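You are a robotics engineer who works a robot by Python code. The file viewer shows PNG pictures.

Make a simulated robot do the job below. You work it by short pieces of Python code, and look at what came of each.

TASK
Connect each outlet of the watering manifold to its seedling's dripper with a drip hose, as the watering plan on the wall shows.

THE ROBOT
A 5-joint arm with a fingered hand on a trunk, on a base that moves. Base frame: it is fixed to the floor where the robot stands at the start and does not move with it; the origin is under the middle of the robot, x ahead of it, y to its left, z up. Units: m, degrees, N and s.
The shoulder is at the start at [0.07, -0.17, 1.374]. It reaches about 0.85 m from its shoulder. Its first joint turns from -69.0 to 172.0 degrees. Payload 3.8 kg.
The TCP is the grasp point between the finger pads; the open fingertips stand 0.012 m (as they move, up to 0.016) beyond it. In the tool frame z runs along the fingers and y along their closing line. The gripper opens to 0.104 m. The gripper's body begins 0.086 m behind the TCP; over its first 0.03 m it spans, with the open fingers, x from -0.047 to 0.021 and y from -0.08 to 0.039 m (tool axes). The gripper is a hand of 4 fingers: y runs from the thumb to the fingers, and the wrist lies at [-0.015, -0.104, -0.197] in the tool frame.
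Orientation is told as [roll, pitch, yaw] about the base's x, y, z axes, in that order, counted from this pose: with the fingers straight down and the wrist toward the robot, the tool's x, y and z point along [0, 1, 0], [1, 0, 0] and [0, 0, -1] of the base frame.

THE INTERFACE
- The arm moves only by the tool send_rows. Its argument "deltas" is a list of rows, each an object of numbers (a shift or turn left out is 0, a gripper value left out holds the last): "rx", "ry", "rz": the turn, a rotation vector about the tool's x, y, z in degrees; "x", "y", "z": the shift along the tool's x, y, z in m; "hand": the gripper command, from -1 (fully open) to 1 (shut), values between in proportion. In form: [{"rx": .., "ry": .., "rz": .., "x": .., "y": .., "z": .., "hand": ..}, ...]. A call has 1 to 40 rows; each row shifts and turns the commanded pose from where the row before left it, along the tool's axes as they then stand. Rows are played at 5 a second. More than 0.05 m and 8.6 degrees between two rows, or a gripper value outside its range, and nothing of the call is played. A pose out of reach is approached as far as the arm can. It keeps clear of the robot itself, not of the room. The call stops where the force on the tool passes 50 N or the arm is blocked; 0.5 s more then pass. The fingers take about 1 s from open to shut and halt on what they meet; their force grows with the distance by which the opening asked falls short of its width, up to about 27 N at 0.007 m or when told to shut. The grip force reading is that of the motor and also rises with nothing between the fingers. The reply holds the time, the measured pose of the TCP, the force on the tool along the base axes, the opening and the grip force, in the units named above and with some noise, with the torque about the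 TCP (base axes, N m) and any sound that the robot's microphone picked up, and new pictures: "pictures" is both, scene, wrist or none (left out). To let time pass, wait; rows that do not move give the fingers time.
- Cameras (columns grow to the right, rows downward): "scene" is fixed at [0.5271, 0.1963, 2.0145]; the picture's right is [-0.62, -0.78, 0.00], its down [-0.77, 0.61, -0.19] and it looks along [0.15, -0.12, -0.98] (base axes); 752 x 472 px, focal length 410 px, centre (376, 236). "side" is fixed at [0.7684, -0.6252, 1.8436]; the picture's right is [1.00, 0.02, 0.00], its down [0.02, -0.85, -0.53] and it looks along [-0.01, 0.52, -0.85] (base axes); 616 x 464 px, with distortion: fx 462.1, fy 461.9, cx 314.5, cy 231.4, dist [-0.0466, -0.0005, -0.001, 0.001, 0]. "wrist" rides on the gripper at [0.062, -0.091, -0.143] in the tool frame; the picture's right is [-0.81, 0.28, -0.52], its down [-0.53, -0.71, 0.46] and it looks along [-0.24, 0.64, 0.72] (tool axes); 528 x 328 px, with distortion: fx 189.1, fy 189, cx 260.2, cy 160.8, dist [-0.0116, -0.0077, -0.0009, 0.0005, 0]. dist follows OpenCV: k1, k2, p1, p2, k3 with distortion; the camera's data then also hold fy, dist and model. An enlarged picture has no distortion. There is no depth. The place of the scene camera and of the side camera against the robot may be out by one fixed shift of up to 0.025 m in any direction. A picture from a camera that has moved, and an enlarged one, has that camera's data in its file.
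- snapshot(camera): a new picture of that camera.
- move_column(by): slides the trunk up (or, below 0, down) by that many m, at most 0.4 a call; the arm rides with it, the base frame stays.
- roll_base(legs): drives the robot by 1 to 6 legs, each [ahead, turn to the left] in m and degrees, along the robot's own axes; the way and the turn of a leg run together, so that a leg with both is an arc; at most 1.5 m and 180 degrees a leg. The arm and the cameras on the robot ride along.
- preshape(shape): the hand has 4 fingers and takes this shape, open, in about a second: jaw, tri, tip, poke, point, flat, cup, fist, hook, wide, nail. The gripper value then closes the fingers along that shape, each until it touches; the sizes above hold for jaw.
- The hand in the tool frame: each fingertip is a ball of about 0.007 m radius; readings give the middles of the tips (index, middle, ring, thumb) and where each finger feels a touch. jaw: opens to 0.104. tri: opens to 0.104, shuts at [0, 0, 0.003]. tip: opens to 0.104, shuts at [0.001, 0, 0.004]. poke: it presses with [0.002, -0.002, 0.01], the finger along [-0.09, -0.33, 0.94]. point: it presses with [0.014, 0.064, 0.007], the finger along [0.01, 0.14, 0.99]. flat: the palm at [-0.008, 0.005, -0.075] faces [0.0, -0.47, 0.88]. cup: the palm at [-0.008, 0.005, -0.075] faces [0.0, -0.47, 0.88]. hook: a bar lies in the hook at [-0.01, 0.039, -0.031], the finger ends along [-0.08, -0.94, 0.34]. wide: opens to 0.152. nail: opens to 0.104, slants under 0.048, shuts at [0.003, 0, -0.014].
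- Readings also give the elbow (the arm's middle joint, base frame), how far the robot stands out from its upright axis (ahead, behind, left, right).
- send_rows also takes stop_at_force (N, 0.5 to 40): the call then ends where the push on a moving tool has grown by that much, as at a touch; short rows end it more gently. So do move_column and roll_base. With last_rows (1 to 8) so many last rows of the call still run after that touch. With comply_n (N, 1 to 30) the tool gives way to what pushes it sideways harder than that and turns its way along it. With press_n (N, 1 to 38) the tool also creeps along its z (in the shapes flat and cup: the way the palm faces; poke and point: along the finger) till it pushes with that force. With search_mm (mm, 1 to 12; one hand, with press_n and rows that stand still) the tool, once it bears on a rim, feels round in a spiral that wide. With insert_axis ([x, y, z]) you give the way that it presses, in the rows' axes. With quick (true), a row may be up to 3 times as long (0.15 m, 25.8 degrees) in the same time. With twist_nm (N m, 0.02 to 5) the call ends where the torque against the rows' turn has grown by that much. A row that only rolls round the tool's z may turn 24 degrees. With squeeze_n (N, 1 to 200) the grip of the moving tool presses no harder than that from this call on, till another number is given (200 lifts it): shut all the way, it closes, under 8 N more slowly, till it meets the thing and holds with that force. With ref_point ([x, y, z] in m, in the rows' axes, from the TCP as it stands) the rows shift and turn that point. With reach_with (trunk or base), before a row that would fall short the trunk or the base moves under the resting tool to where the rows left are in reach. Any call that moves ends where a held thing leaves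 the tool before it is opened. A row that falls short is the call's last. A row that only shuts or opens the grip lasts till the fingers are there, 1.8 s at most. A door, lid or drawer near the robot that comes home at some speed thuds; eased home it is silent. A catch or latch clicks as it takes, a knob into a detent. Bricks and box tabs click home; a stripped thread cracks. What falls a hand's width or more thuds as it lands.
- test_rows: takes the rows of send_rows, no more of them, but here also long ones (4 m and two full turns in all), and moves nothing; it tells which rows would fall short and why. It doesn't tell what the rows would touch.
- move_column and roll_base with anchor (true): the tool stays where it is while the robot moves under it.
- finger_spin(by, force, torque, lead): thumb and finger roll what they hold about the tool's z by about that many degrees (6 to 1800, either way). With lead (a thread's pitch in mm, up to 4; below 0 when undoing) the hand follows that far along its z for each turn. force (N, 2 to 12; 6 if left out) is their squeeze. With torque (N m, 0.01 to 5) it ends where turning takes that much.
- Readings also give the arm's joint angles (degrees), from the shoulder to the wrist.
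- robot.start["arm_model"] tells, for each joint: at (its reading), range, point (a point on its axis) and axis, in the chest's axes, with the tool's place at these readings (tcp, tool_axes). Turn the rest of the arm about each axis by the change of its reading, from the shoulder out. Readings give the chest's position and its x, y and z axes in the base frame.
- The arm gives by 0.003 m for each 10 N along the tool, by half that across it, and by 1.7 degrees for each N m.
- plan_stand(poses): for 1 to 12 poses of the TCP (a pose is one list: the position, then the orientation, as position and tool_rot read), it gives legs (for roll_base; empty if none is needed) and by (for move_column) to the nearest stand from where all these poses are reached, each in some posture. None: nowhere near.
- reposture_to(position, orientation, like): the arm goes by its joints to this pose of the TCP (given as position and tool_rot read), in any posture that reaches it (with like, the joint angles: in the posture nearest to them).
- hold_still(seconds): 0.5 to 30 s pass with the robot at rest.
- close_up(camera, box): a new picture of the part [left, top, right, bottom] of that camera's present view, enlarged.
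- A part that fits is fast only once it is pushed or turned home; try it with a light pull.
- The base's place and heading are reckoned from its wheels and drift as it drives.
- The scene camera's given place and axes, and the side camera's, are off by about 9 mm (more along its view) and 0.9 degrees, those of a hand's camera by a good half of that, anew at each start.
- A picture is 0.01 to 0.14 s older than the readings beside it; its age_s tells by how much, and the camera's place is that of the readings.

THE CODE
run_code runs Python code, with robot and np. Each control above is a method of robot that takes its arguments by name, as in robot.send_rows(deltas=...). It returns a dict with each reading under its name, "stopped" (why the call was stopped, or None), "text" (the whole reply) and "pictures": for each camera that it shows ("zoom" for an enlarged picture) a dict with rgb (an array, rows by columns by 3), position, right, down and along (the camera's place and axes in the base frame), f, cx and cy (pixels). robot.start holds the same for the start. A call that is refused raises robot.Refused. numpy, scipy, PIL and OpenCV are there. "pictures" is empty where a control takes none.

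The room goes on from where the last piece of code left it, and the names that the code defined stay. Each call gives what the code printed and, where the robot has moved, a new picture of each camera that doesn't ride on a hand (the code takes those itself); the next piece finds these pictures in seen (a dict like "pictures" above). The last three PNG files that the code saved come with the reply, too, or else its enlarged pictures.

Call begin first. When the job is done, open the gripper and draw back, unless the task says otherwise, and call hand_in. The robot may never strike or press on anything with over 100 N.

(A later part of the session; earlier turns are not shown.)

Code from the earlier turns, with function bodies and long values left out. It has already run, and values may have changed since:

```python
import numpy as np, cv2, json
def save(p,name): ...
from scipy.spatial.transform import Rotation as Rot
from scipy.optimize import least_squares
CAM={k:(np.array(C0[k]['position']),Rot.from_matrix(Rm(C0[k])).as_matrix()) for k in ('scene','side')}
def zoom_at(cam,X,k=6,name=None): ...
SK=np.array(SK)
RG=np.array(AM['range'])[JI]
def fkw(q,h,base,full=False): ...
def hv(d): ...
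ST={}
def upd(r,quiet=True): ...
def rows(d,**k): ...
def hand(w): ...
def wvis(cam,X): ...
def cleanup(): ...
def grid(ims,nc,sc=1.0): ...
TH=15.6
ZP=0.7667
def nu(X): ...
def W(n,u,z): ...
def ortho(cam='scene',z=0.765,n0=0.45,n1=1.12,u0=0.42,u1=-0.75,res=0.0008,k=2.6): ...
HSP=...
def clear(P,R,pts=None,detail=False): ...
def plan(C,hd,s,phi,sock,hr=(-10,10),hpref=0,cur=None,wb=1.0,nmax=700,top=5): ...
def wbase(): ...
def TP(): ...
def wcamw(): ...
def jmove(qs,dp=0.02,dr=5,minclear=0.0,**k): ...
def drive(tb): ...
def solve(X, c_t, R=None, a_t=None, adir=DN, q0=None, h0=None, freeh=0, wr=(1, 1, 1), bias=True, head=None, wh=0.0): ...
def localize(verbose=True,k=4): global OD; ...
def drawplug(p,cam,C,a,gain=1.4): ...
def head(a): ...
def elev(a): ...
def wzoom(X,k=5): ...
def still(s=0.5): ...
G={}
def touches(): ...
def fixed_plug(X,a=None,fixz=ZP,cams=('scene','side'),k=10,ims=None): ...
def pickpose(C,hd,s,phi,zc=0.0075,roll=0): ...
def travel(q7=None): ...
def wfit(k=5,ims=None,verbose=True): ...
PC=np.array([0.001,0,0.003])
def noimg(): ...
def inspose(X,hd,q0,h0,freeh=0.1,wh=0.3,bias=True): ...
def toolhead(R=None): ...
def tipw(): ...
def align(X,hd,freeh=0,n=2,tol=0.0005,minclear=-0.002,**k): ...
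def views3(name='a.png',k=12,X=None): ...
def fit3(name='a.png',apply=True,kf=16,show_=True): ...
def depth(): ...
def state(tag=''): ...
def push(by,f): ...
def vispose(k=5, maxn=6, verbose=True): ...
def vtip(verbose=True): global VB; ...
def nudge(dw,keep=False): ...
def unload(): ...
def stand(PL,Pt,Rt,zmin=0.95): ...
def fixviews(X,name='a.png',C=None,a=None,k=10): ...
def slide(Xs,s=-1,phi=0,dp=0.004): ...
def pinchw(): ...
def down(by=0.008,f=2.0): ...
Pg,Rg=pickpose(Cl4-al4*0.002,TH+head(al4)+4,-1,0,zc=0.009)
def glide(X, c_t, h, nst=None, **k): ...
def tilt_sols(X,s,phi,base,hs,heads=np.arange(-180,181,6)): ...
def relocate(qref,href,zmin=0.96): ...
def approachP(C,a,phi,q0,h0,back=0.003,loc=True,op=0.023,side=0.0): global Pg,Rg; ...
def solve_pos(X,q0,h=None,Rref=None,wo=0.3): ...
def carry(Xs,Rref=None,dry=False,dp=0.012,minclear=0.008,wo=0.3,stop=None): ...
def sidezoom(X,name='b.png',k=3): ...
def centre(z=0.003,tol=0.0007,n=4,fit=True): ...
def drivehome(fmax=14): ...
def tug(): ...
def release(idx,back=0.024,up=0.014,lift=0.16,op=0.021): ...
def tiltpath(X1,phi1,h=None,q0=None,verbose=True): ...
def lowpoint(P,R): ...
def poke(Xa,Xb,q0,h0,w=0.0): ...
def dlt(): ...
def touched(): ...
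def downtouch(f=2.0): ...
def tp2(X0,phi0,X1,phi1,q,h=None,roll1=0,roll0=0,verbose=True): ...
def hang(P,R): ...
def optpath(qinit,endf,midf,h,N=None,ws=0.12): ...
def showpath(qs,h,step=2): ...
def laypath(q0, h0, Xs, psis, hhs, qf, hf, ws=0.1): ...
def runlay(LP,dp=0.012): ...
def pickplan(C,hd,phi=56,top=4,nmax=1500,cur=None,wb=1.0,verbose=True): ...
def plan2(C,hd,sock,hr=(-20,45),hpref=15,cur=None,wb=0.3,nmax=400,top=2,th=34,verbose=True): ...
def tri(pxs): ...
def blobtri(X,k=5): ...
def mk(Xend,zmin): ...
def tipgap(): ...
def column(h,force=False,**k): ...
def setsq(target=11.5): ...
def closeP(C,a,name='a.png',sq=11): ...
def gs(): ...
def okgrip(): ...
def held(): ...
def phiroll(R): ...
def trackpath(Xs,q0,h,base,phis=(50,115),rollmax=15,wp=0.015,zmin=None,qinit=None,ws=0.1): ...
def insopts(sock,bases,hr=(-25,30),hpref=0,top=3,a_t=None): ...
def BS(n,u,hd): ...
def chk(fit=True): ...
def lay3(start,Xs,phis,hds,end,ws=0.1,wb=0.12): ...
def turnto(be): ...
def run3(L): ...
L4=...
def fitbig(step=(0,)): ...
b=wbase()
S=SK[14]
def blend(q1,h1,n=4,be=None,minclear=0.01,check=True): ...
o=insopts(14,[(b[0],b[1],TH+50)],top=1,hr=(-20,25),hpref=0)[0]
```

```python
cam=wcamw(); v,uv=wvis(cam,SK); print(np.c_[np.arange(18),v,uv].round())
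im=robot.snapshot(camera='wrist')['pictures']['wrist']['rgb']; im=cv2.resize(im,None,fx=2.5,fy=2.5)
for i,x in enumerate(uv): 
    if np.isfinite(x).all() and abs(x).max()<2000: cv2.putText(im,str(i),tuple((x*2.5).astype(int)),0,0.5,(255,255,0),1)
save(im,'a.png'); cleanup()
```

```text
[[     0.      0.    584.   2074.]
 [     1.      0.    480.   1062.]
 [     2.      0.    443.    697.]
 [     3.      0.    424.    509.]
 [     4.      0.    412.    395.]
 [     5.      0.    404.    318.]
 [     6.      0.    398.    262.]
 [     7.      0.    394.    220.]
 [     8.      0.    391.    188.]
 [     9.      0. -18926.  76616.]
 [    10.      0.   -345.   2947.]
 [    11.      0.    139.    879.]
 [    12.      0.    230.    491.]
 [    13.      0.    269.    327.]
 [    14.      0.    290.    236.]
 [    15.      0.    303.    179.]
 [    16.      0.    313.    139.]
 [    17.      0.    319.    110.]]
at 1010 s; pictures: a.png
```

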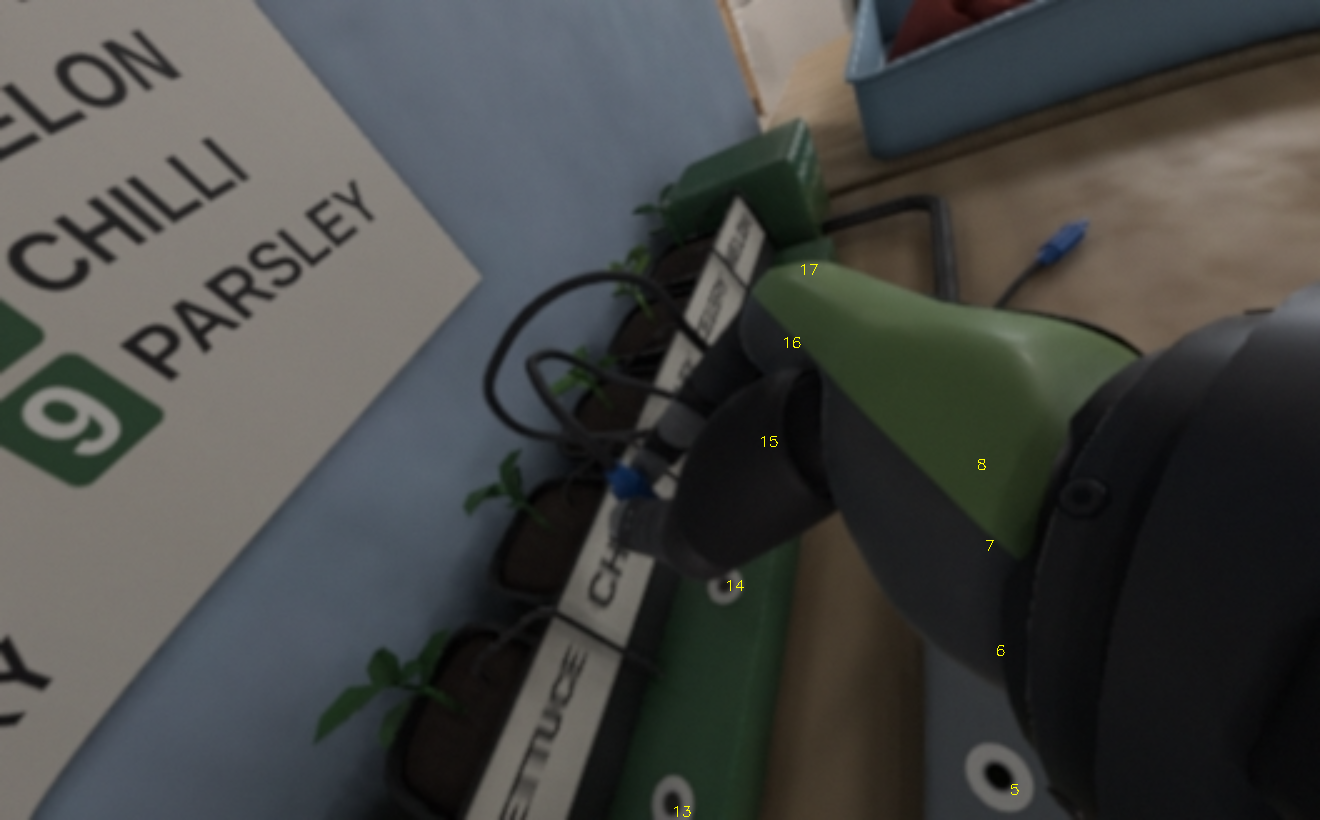

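```python
OCC=(np.array([(600,465),(612,540),(700,585),(830,520),(870,610),(1000,700),(1050,830),(1330,830),(1330,280),(1140,345),(1000,295),(800,255),(745,285),(635,435)])/2.5).astype(np.float32)
def wvis(cam,X):
    o,R=cam; q=(np.array(X).reshape(-1,3)-o)@R.T; n=q[:,:2]/np.maximum(q[:,2:],1e-3); uv=n*189+[260,161]
    ok=(q[:,2]>0.05)&(uv[:,0]>15)&(uv[:,0]<510)&(uv[:,1]>12)&(uv[:,1]<316)
    rad=0.009*189/np.maximum(q[:,2],0.02)
    occ=np.array([cv2.pointPolygonTest(OCC,(float(np.clip(x,-1e4,1e4)),float(np.clip(y,-1e4,1e4))),True)>-r for (x,y),r in zip(uv,rad)])
    return ok&~occ,uv
column(ST['h']-0.025); still(); localize(); S=SK[14]
align(S+[0,0,0.015],5,freeh=0,n=1); fitbig(); vispose(); vtip(); print(gs())
P,R=TP(); fixviews(tipw(),'a.png',P+R@G['c'],R@G['a'],k=14); cleanup()
```

```text
loc 1 of 1 shift [-0.001   0.0011  0.0823] rms 0.0 pose fix [-0.0004  0.0004 -0.0012] [-0.0002 -0.0001  0.    ] OD [-0.0021  0.0032  1.6028]
tip err [0.  0.5 0.7] tilt 0.5 H 5 q [  2.7  66.7  94.7 -91.6 157.5] h 1.0482 F [-0.18  0.07 -0.28]
hand c [-4.4 -0.   8.3] ay 0.024 theta -61.0 good 0.61 bad 0.00 | el -89.1 head -98 | w 6.0 g 11.6 delta idx 0.8 th 3.3 along -6.8
vis [13, 17] dP nu [ 0.3 -1.1  0.4] dR [-0.02 -0.01  0.  ] rms 0.03
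vtip lat [ 0.3 -1.2] depth -14.9 (rings)
tips d [ 0.1 21.8  2.8] w 6.0 g 11.6
at 1013 s; pictures: scene, side, a.png
```

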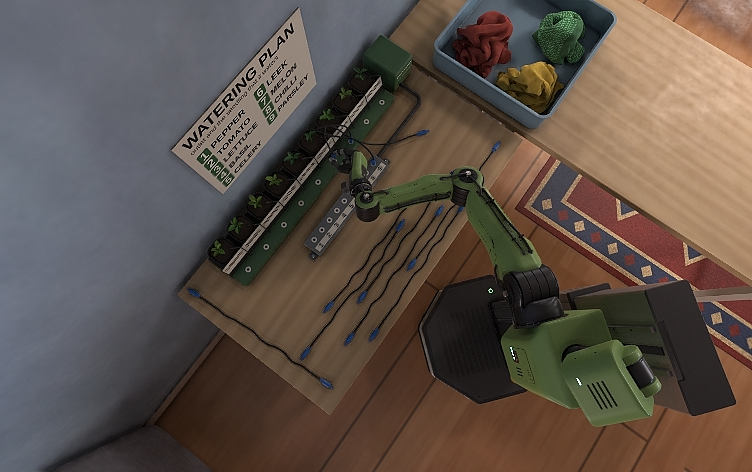

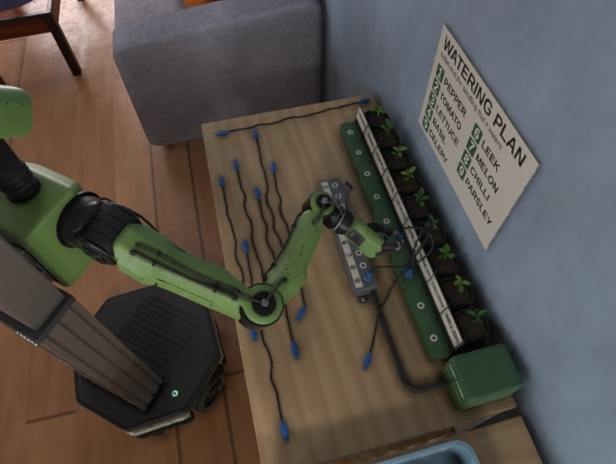

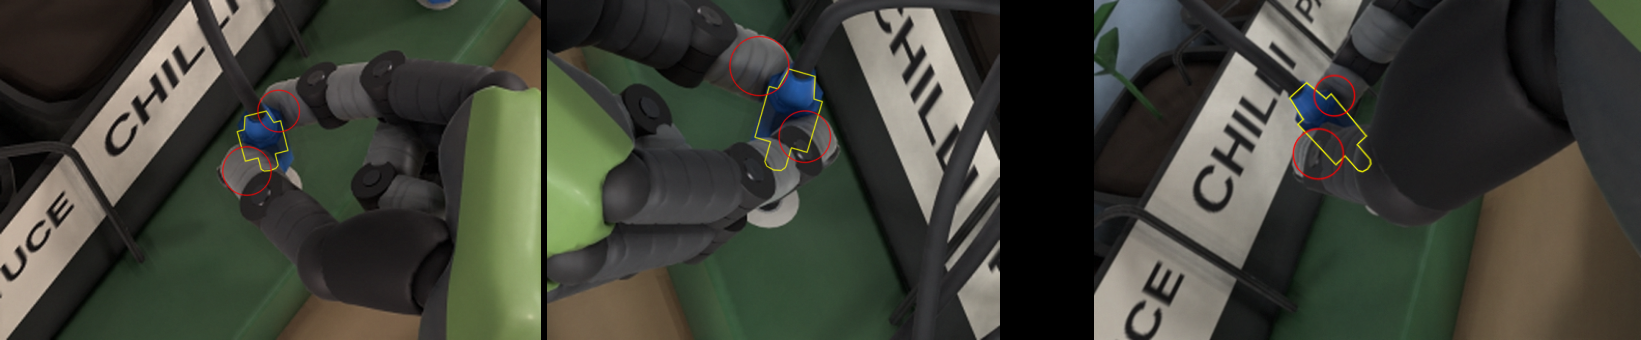

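```python
P,R=TP(); C1=P+R@G['c']; a1=R@G['a']; ims=[]
for c in CAM:
    p=zoom_at(c,C1,24); ims.append(drawplug(p,c,C1,a1,np.clip(p['rgb']*1.6,0,255).astype(np.uint8)) if False else np.clip(drawplug(p,c,C1,a1)*1.6,0,255).astype(np.uint8))
cam,p=wzoom(C1,7); ims.append(np.clip(drawplug(p,cam,C1,a1)*1.6,0,255).astype(np.uint8))
save(grid(ims,2),'a.png'); cleanup()
```

```text
at 1013 s; pictures: a.png
```

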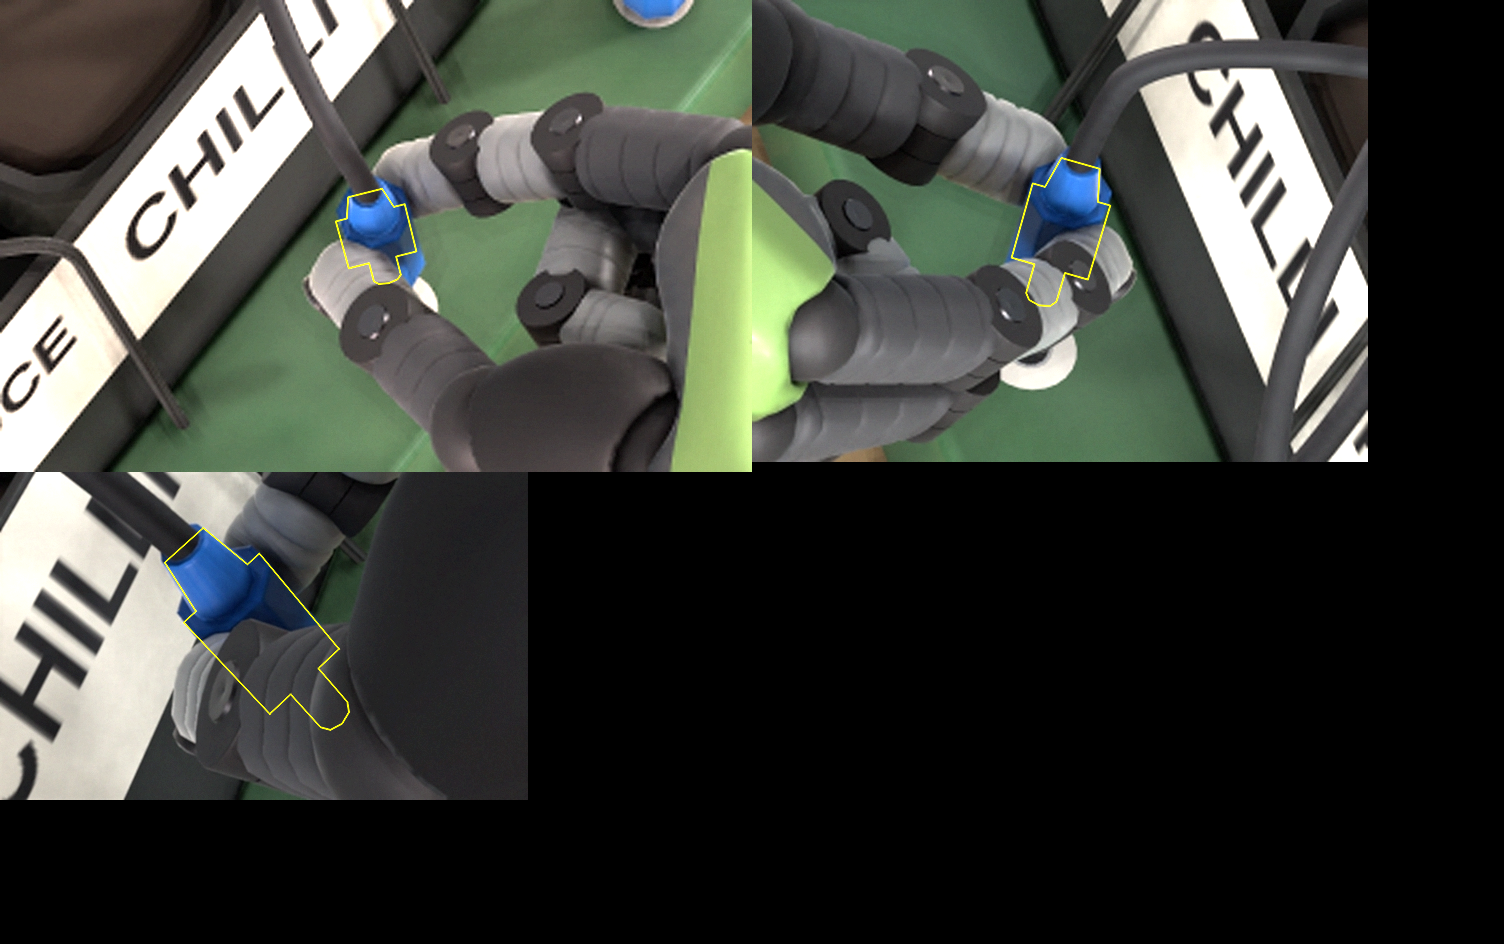

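```python
print(centre()); push(0.009,3); wfit(); vtip(); print(gs()); touches(); cleanup(); noimg()
```

```text
hand c [-4.5 -0.   8.4] ay 0.026 theta -60.8 good 0.61 bad 0.00 | el -89.0 head -85 | w 6.0 g 11.6 delta idx 0.7 th 3.2 along -6.9
vtip lat [ 0.3 -1.3] depth -14.8 (rings)
vtip lat [1.2 1.2] depth -3.5 (rings)
vtip lat [ 0.3 -0.1] depth -2.4 (rings)
True
push stop  Fz -0.3 depth 2.6 lat [0.2 1.5] F nu [0.4 0.3 0.2] w 6.6 g 11.2 
hand c [-4.  -0.2  8.2] ay 0.017 theta -60.3 good 0.60 bad 0.00 | el -89.3 head -171 | w 6.6 g 11.2 delta idx 1.3 th 1.9 along -6.3
vtip lat [ 0.2 -0.4] depth 2.5 (rings)
tips d [ 0.2 21.6  0.6] w 6.6 g 11.2
touch [([1.0, 5.6, 3.5], 'z 63.7'), None, None, ([0.2, -7.8, 3.4], 'z 63.3')]
at 1019 s; pictures: scene, side, z.png
```

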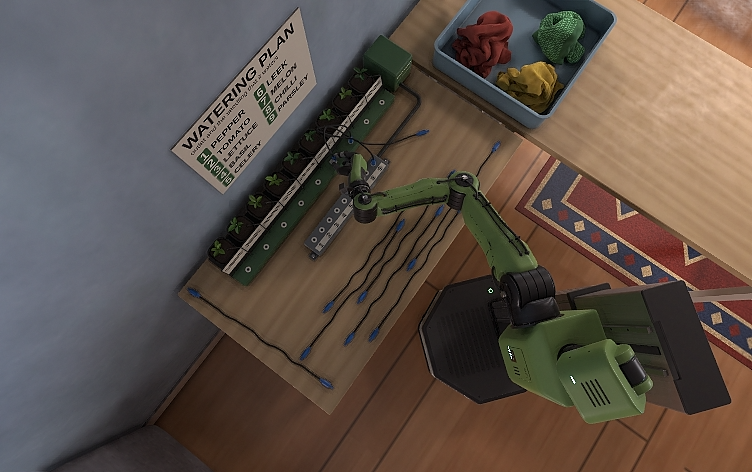

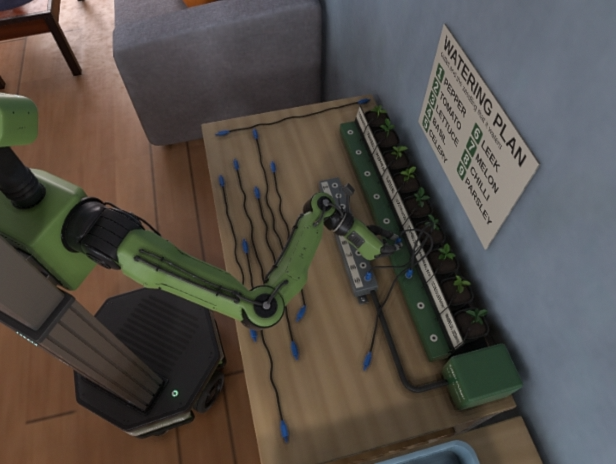

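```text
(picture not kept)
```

```python
push(0.004,4); wfit(); e=vtip(); print(gs())
if -e[2]>0.004 and okgrip():
    print(drivehome()); print(gs())
cleanup(); noimg()
```

```text
push free  Fz 1.5 depth 5.6 lat [-1.4 -0.2] F nu [ 0.5 -0.3  1.8] w 6.0 g 11.4 
hand c [-2.6 -0.2  7.7] ay 0.031 theta -56.8 good 0.59 bad 0.00 | el -87.1 head -12 | w 6.0 g 11.4 delta idx 0.9 th 1.6 along -6.2
vtip lat [ 1.9 -0.9] depth 4.1 (rings)
tips d [ 0.6 20.4  0.5] w 6.0 g 11.4
push free  Fz 8.6 depth 8.8 lat [ 0.3 -0.3] F nu [ 0.2 -1.8  8.6] w 4.0 g 25.4 
hand c [-1.2 -0.2  7.1] ay 0.010 theta -55.9 good 0.57 bad 0.00 | el -86.3 head 10 | w 4.0 g 25.4 delta idx 1.2 th 1.7 along -4.3
vtip lat [ 1.6 -0.7] depth 7.7 (rings)
push stop snap Fz 6.0 depth 11.6 lat [1.  1.1] F nu [ 0.4 -0.6  5.8] w 3.6 g 25.7 
hand c [-1.7 -0.2  7.3] ay 0.014 theta -57.8 good 0.55 bad 0.00 | el -87.4 head 6 | w 3.6 g 25.7 delta idx 1.2 th 1.7 along -4.7
vtip lat [1.1 0.4] depth 11.9 (rings)
touch [([0.9, 5.8, 4.1], 'z 51.4'), None, None, ([1.9, -7.4, 2.9], 'z 53.0')]
True
tips d [-1.2 19.8  1.4] w 3.6 g 25.7
at 1025 s; pictures: scene, side, z.png
```

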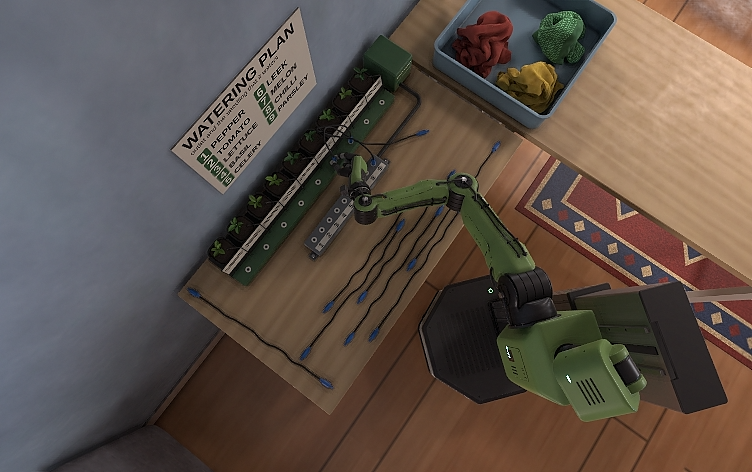

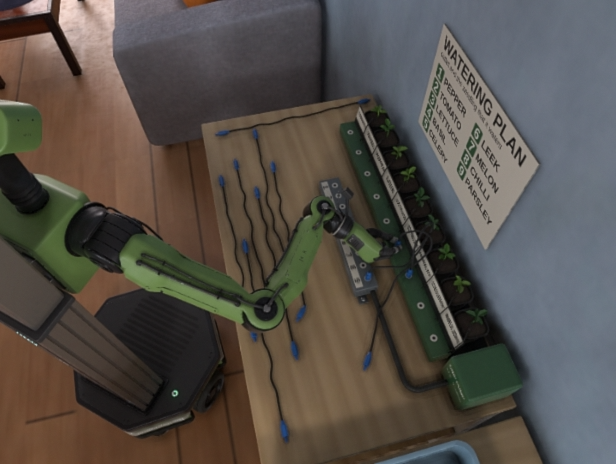

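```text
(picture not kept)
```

```python
tug(); release(14); column(1.35); travel(); still(1)
save(ortho(n0=0.48,n1=1.1,u0=-0.1,u1=-0.75,res=0.0006,k=3.5),'a.png'); sidezoom(W(0.86,-0.38,0.82),'b.png',3.5); cleanup()
```

```text
tug Fz -4.5
back F [0.3 0.1 0. ]
lifted to [ 0.916 -0.273  0.987] F [ 0.5  0.2 -0.1] None
at 1057 s; pictures: scene, side, a.png, b.png
```

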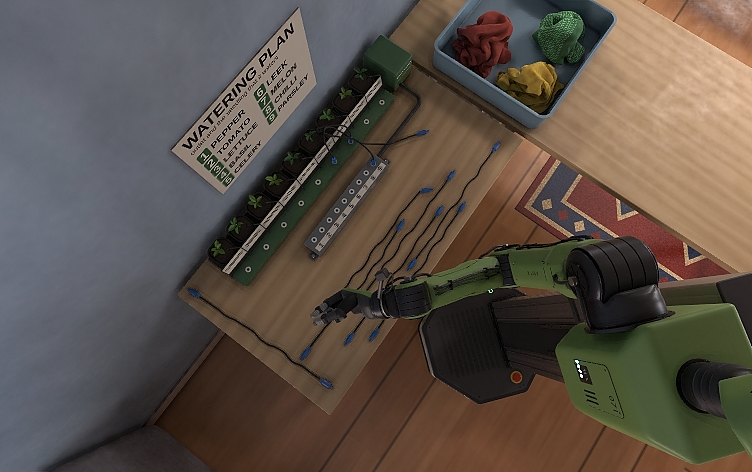

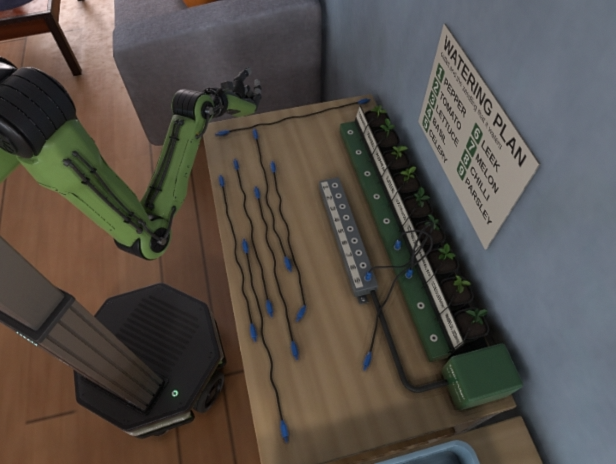

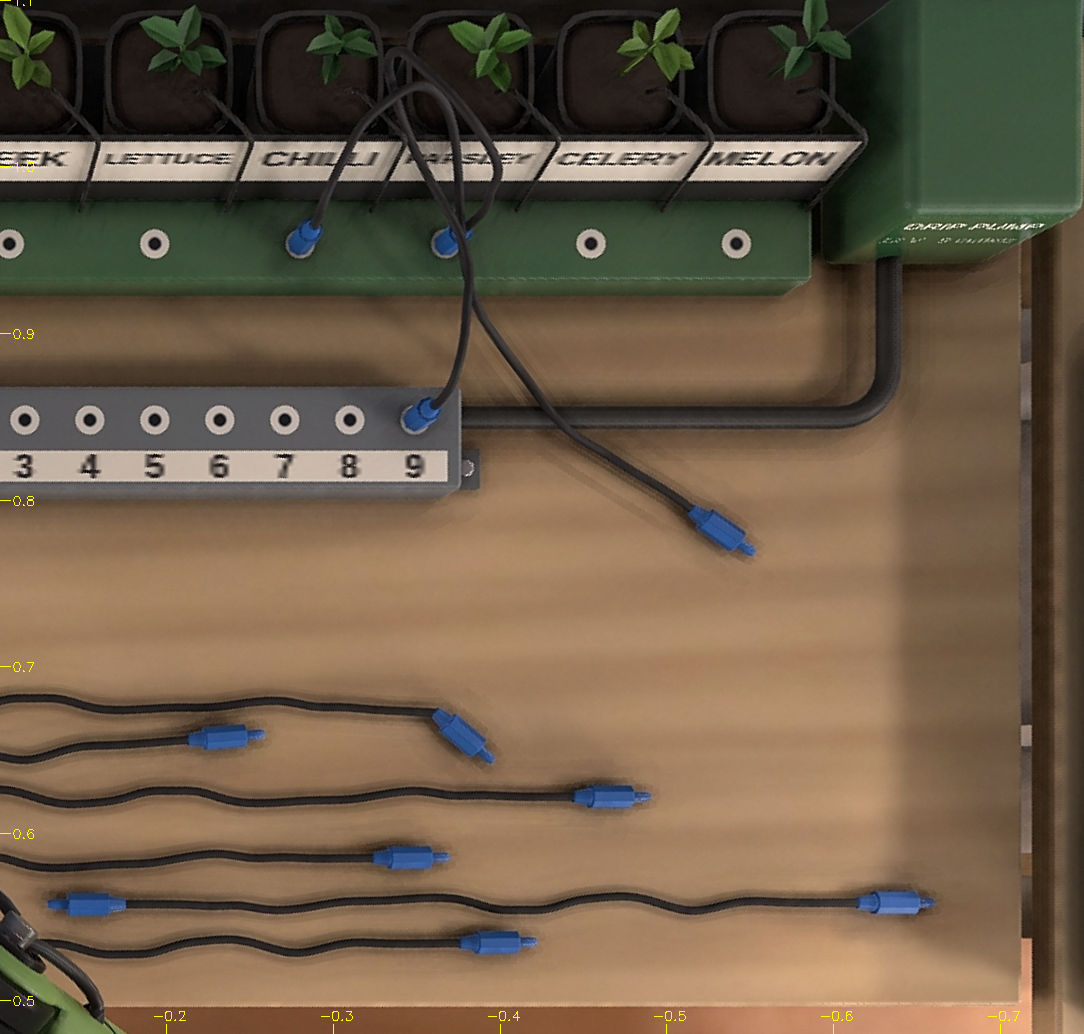

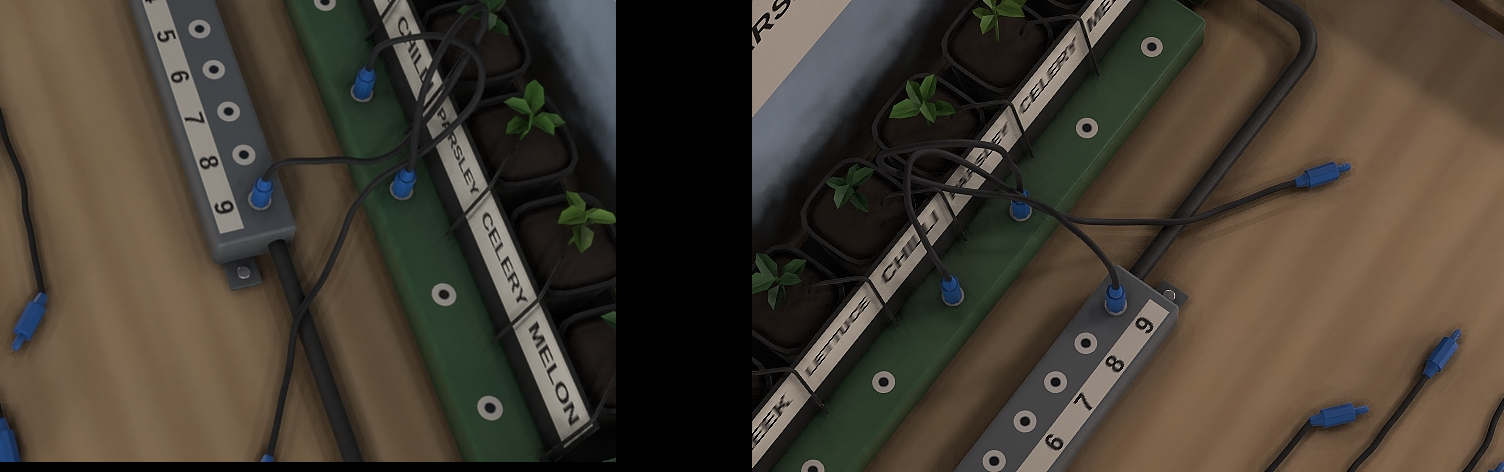

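```python
C,a=fixed_plug(W(0.783,-0.533,ZP),hv(TH-125)); cleanup()
P,R=pickpose(C,TH+head(a),-1,56); print(clear(P,R,None,True),nu(P+R@HSP[19,:3]))
o=plan(C,TH+head(a),-1,56,7,hr=(-28,-8),hpref=-18,nmax=2500,top=5,wb=2); noimg()
```

```text
plug [ 0.7815 -0.5315  0.7663] head -125.0 el -0.2 good 0.91 bad 0.00 ['scene', 'side']
(np.float64(-0.009801771421557528), (np.int64(19), np.int64(3))) [ 0.797  -0.3445  0.804 ]
none 102 90 (np.float64(-0.009801771421557528), (np.int64(19), np.int64(3)))
at 1057 s; pictures: z.png
```

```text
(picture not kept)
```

```python
K=C-a*0.022; a2=hv(TH-105); C2=K+a2*0.022; print(nu(C2))
o=plan(C2,TH+head(a2),-1,56,7,hr=(-28,-8),hpref=-18,nmax=2500,top=6,wb=1.5); print(nu([*wbase()[:2],0]),wbase()[2]-TH); noimg()
```

```text
[ 0.7885 -0.5348  0.7664]
cost 1.82 base n,u [ 0.042 -0.119] hd 50 h 1.16 q [  1.  62.  40. -61.  32.] | H -15 h 1.16 q [ 20.  53.  61. -95. 141.] cond 0.22 0.36 clear 0.006 0.004
cost 1.84 base n,u [ 0.013 -0.192] hd 60 h 1.18 q [  4.  61.  26. -56.  34.] | H -17 h 1.18 q [ 24.  55.  45. -91. 145.] cond 0.24 0.36 clear 0.006 0.004
cost 1.85 base n,u [ 0.028 -0.168] hd 55 h 1.17 q [  1.  61.  36. -61.  34.] | H -15 h 1.17 q [ 21.  53.  55. -93. 144.] cond 0.22 0.35 clear 0.006 0.003
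cost 1.86 base n,u [ 0.007 -0.145] hd 55 h 1.14 q [  8.  64.  28. -56.  28.] | H -16 h 1.14 q [ 26.  56.  50. -92. 139.] cond 0.26 0.37 clear 0.006 0.004
cost 1.88 base n,u [ 0.027 -0.139] hd 55 h 1.17 q [  3.  62.  29. -55.  33.] | H -20 h 1.17 q [ 23.  54.  49. -93. 145.] cond 0.23 0.36 clear 0.006 0.005
cost 1.95 base n,u [ 0.035 -0.204] hd 58 h 1.20 q [ -2.  59.  36. -63.  39.] | H -15 h 1.20 q [ 19.  52.  53. -93. 148.] cond 0.19 0.30 clear 0.006 0.003
[ 0.1245 -0.1708  0.    ] 50.09111563298979
at 1057 s; pictures: z.png
```

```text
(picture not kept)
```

```python
pl=o[0]; travel(); drive(pl['base'])
approachP(C2,a2,56,pl['q'],pl['h'],back=-0.008,op=0.042,loc=True)
fixviews(C,'a.png',C,a); cleanup()
```

```text
legs [[0.0, -82.372], [-0.098, 0.0], [0.0, 81.807]]
pick q [  1.  62.  38. -59.  32.] h 1.166 rot err (tool) [ 0. -0.  0.] clear (np.float64(0.006270429341224912), (np.int64(0), np.int64(0)))
look [ -0.  55.  86. -60.  31.] 12
loc 14 of 14 shift [ 0.0013  0.0031 -0.9034] rms 0.56 pose fix [ 0.0005  0.0012 -0.3075] [-0.0426 -0.0951  0.002 ] OD [0.0009 0.0075 0.6994]
over: err [-0.5 -0.2 13.6] rot [ 0.1  0.  -0.1] F [-0.4 -0.3 -0.1]
at 1084 s; pictures: scene, side, a.png
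```

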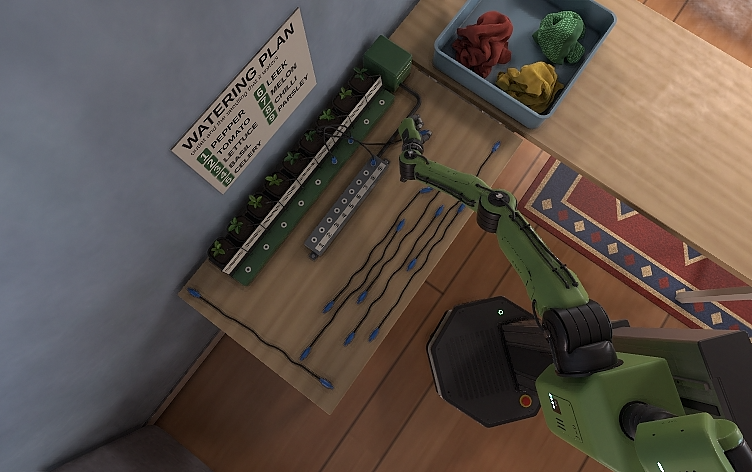

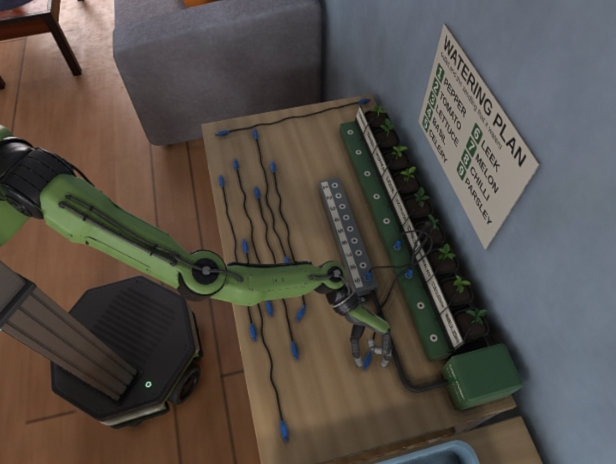

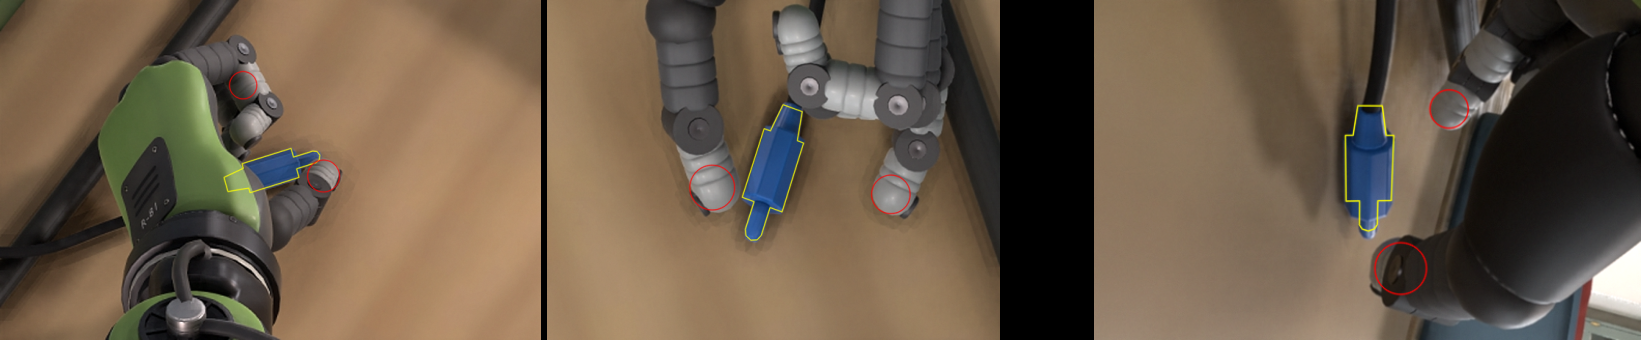

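```python
downtouch(); upd(robot.move_column(by=0.0012)); still()
rows([{'hand':hand(w)} for w in (0.036,0.031,0.026,0.022,0.018,0.015,0.013)]+[{},{}],squeeze_n=4); still(0.5)
rows([{'hand':hand(0.024)},{},{}],squeeze_n=200); upd(robot.move_column(by=0.012)); still()
C,a=fixed_plug(C2,a2); fixviews(C,'a.png',C,a); cleanup()
P,R=pickpose(C-a*0.004,TH+head(a),-1,56); print(clear(P,R,None,True))
```

```text
down: pinch h 6.9 F [-0.  -0.1  0.2] stop
touch [None, None, None, ([3.2, -32.5, 12.2], 'z -0.1')]
plug [ 0.788  -0.5294  0.7667] head -84.4 el 0.0 good 0.77 bad 0.00 ['scene', 'side']
(np.float64(0.006306310982852068), (np.int64(0), np.int64(0)))
at 1094 s; pictures: scene, side, a.png
```

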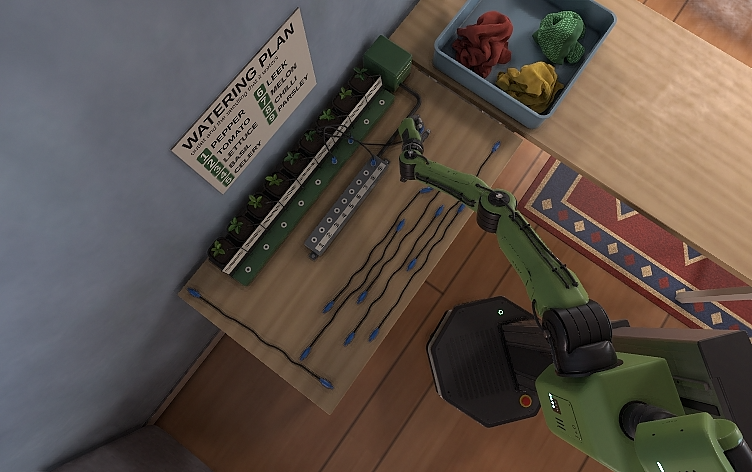

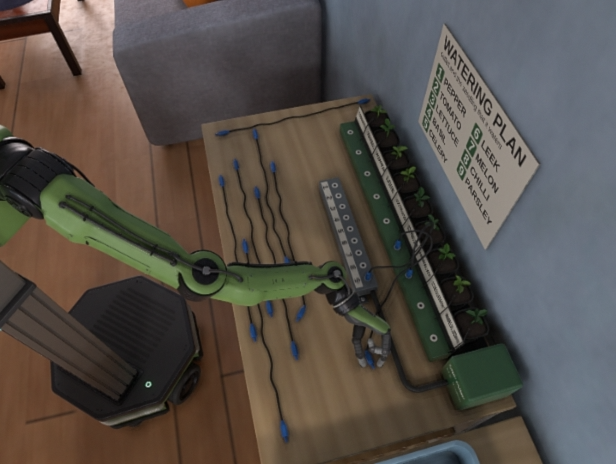

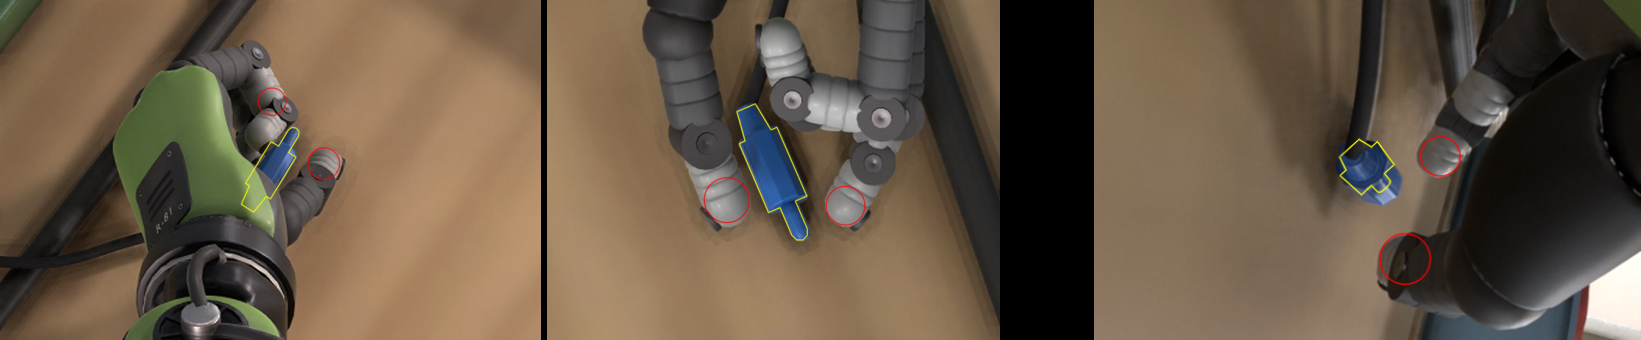

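```python
def repick(C,a,back=0.003,op=0.022):
    global Pg,Rg
    Pg,Rg=pickpose(C-a*back,TH+head(a),-1,56,zc=0.0075); Pg[2]+=ZP-C[2]; best=None
    for dh in (0,-0.06,0.06,-0.12,0.12):
        q,h,P,R=solve(Pg,np.zeros(3),R=Rg,q0=ST['q'],h0=ST['h']-(TP()[0]-Pg)[2]+dh,freeh=0.02,bias=False); err=np.abs(np.degrees(Rot.from_matrix(Rg.T@R).as_rotvec())).max()
        sc=err+np.abs(q-ST['q']).sum()/60
        if best is None or sc<best[0]: best=(sc,q,h,err)
    print(best); return best
b_=repick(C,a)
if b_[3]<3:
    column(ST['h']+0.08); approachP(C,a,56,b_[1],b_[2],back=0.003,op=0.022,loc=False); r=fixed_plug(C,a); fixviews(C,'a.png',C,a); cleanup()
```

```text
(np.float64(1.1048532307696928), array([-22.8342,  64.9456,  55.9537, -46.8217,  43.1446]), np.float64(1.1927686728259184), np.float64(0.0005796973202958169))
pick q [-23.  65.  56. -47.  43.] h 1.193 rot err (tool) [ 0.  0. -0.] clear (np.float64(0.0062689137289363515), (np.int64(0), np.int64(0)))
over: err [ 0.7 -0.  14.5] rot [ 0.3  0.3 -0. ] F [-0.5  0.  -0. ]
plug [ 0.788  -0.5294  0.7668] head -84.1 el 0.0 good 0.72 bad 0.00 ['scene', 'side']
at 1107 s; pictures: scene, side, a.png
```

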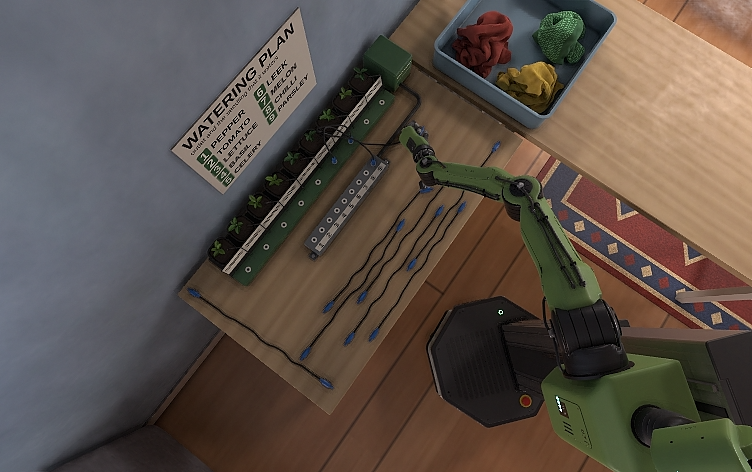

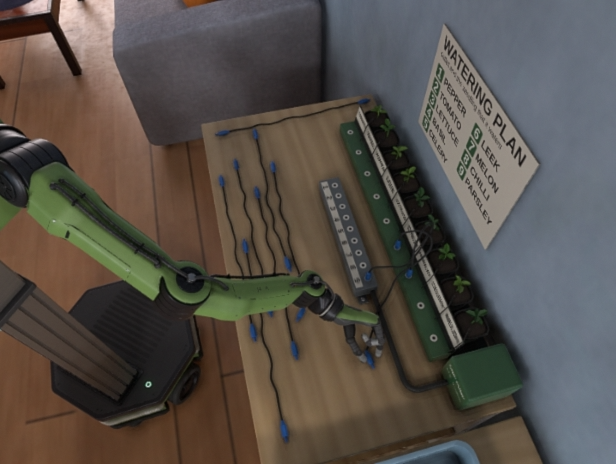

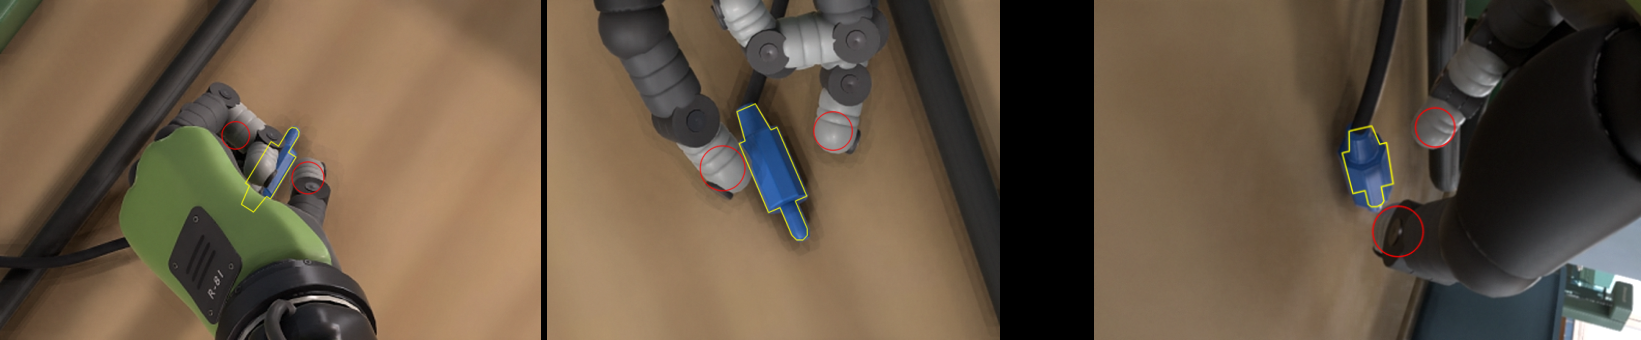

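```python
ok=closeP(C,a); print(ok,gs()); cleanup()
if ok:
    h0=ST['h']; column(h0+0.03); still(0.5); chk(); column(h0+0.11); still(0.5); chk()
    b=wbase(); o=insopts(7,[b],hr=(-28,-8),hpref=-18,top=2)
cleanup()
```

```text
down: pinch h 7.4 F [0.1 0.5 0.9] stop
touch [None, None, None, ([3.8, -21.8, 12.7], 'z -0.3')]
touch [([0.1, 8.8, 4.7], 'z 7.2'), None, None, ([1.5, -5.8, 3.3], 'z 6.8')]
g 3.1 F [-0.01  0.22  0.84]
hand c [ 0.2 -0.1  2.7] ay 0.042 theta -35.3 good 0.52 bad 0.00 | el 1.2 head -82 | w 15.8 g 3.1 delta idx -0.4 th 0.7 along -0.0
hand c [ 0.5 -0.1  2.5] ay 0.035 theta -36.0 good 0.50 bad 0.00 | el 2.0 head -83 | w 15.7 g 3.3 delta idx -0.3 th 0.8 along 0.3
squeeze asked 25.7 got 11.6 w 13.8 tips dx 0.6 dz 0.9
hand c [ 0.4 -0.1  2.4] ay 0.041 theta -36.1 good 0.50 bad 0.00 | el 2.1 head -82 | w 13.8 g 11.6 delta idx -0.5 th 0.6 along -0.2
touch [([0.0, 8.2, 3.0], 'z 14.1'), None, None, ([0.1, -6.3, 2.5], 'z 14.3')]
delta 0.1
True tips d [ 0.6 23.6  0.9] w 13.8 g 11.6
hand c [ 0.5 -0.1  2.2] ay 0.030 theta -36.6 good 0.46 bad 0.00 | el 2.4 head -83 | w 13.8 g 11.9 delta idx -0.5 th 0.5 along 0.0
tips d [ 0.6 23.6  0.9] w 13.8 g 11.9 [ 0.789 -0.528  0.802]
hand c [ 0.4 -0.1  1.8] ay 0.048 theta -37.3 good 0.57 bad 0.00 | el 3.0 head -82 | w 13.8 g 12.0 delta idx -0.8 th 0.2 along 0.2
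tips d [ 0.6 23.6  0.9] w 13.8 g 12.0 [ 0.79  -0.527  0.883]
   cost 0.61 base n,u [ 0.044 -0.118] hd 49 | H -18 h 1.12 q [  22.   54.   65. -102.  146.] cond 0.39 clear 0.007
   cost 0.64 base n,u [ 0.044 -0.118] hd 49 | H -15 h 1.15 q [ 20.  53.  63. -97. 147.] cond 0.36 clear 0.005
at 1118 s; pictures: scene, side, a.png
```

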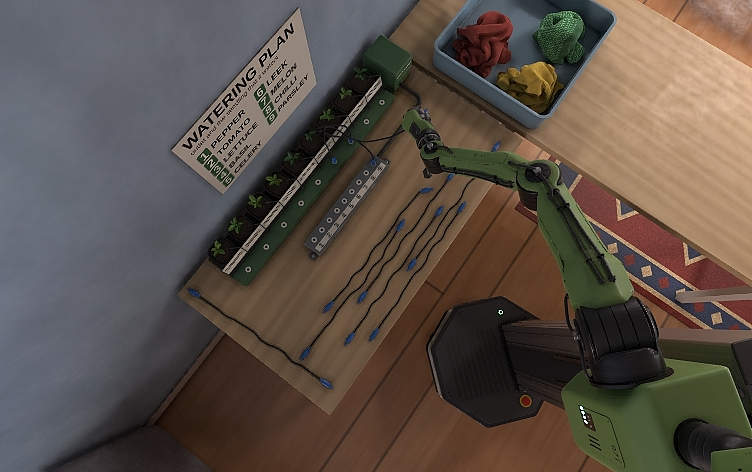

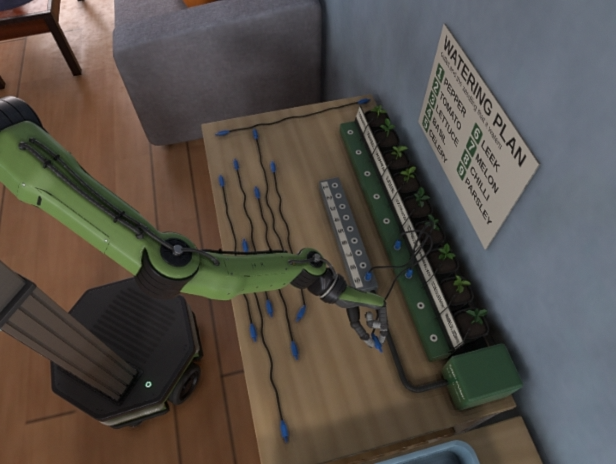

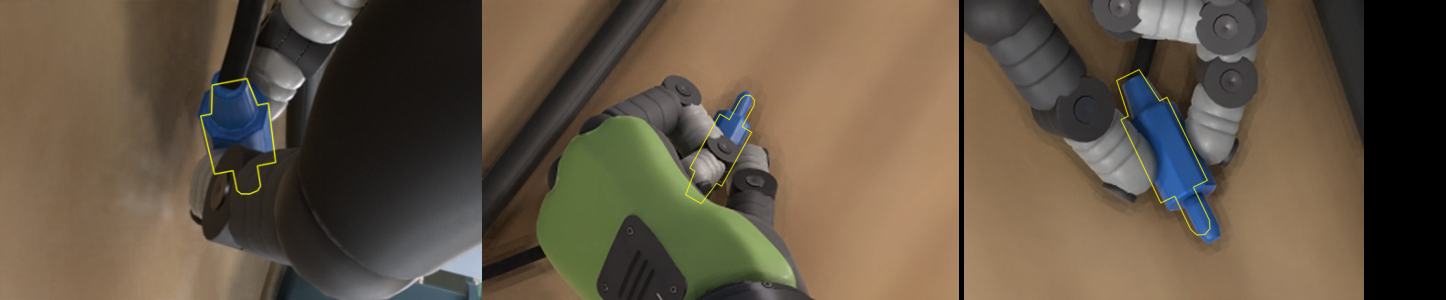

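```python
def lay4(start,Xs,phis,end,ws=0.1,verbose=True):
    # arm and trunk only; start,end=(q,h)
    N=len(Xs); b=wbase(); y0=np.r_[start[0],start[1]*100]; y1=np.r_[end[0],end[1]*100]
    def f(x):
        Y=np.r_[y0[None],x.reshape(-1,6),y1[None]]; e=[(np.diff(Y,axis=0)*[ws,ws,ws,ws,ws,ws*2]).ravel()]
        for k in range(N):
            y=Y[k+1]; P,R=fkw(y[:5],y[5]/100,b); ph,ro=phiroll(R)
            e.append(np.r_[(P+R@PC-Xs[k])/0.008,(ph-phis[k])/20,ro/15,np.maximum(0,10-np.minimum(y[:5]-RG[:,0],RG[:,1]-y[:5]))*0.6])
        return np.concatenate(e)
    x0=np.array([y0+(y1-y0)*t for t in np.linspace(0,1,N+2)[1:-1]])
    lo=np.tile(np.r_[RG[:,0]+1,95],N); hi=np.tile(np.r_[RG[:,1]-1,148.01],N)
    s=least_squares(f,np.clip(x0.ravel(),lo+0.001,hi-0.001),bounds=(lo,hi),max_nfev=60); out=[(y[:5],y[5]/100) for y in s.x.reshape(-1,6)]+[end]
    for q,h in out:
        P,R,pts,_=fkw(q,h,b,True)
        if verbose: print(q.round(),'h %.2f'%h,'X',nu(P).round(3),'phi %.0f roll %.0f'%phiroll(R),'plug head %.0f el %.0f'%(head(R@G['a']),elev(R@G['a'])),'clear %.3f'%clear(P,R,pts),'cam',nu(P+R@HSP[19,:3]).round(2))
    return out
def run4(L,check=True):
    for q,h in L:
        dh=h-ST['h']
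        if dh>0: column(h)
        if dh<-0.05: column(ST['h']+dh/2)
        jmove([q],dp=0.014,dr=4.5,minclear=0.008); column(h)
        if check: chk(False)
oi=o[0]
L=lay4((ST['q'],ST['h']),[W(0.77,-0.49,0.90),W(0.75,-0.43,0.91),W(0.75,-0.36,0.91),W(0.78,-0.30,0.90)],[45,28,8,-18],(oi['q2'],oi['h2']+0.06))
```

```text
[-13.  61.  58. -64.  58.] h 1.34 X [ 0.77  -0.488  0.903] phi 45 roll 10 plug head -102 el -7 clear 0.139 cam [ 0.71 -0.31  0.95]
[ -4.  56.  61. -81.  76.] h 1.36 X [ 0.75  -0.429  0.912] phi 28 roll 17 plug head -121 el -22 clear 0.133 cam [ 0.74 -0.25  0.98]
[  5.  52.  64. -96.  98.] h 1.34 X [ 0.75  -0.359  0.912] phi 8 roll 18 plug head -138 el -41 clear 0.119 cam [ 0.78 -0.2   1.02]
[  14.   50.   67. -104.  122.] h 1.29 X [ 0.781 -0.3    0.901] phi -15 roll 11 plug head -152 el -64 clear 0.098 cam [ 0.81 -0.18  1.04]
[  22.   54.   65. -102.  146.] h 1.18 X [ 0.839 -0.3    0.87 ] phi -37 roll -3 plug head -53 el -90 clear 0.045 cam [ 0.83 -0.2   1.03]
at 1118 s; pictures: none, as the robot has not moved
```

```python
run4(L[:3]); fitbig((0,-12)); run4(L[3:]); still(); fitbig((0,-12)); localize()
fixviews(pinchw(),'a.png',k=5); cleanup()
```

```text
tips d [ 0.6 23.6  0.9] w 13.8 g 11.5 [ 0.769 -0.489  0.9  ]
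tips d [ 0.6 23.6  0.9] w 13.8 g 11.0 [ 0.75  -0.431  0.908]
tips d [ 0.6 23.6  0.9] w 13.8 g 11.8 [ 0.75  -0.36   0.909]
hand c [ 0.8 -0.1  1.8] ay 0.050 theta -34.7 good 0.56 bad 0.00 | el -42.9 head -137 | w 13.8 g 11.8 delta idx -0.4 th 0.6 along 0.5
tips d [ 0.6 23.6  0.9] w 13.8 g 11.4 [ 0.783 -0.3    0.899]
tips d [ 0.6 23.6  0.9] w 13.8 g 11.2 [ 0.84  -0.302  0.868]
hand c [ 0.3 -0.1  1.9] ay 0.035 theta -39.3 good 0.59 bad 0.00 | el -87.8 head 138 | w 13.8 g 11.8 delta idx -0.8 th 0.2 along 0.1
loc 4 of 4 shift [ 0.0012 -0.0012  0.0545] rms 0.39 pose fix [ 0.0005 -0.0005 -0.7048] [-0.0145 -0.0197 -0.0003] OD [0.002  0.0063 0.7539]
at 1136 s; pictures: scene, side, a.png
```

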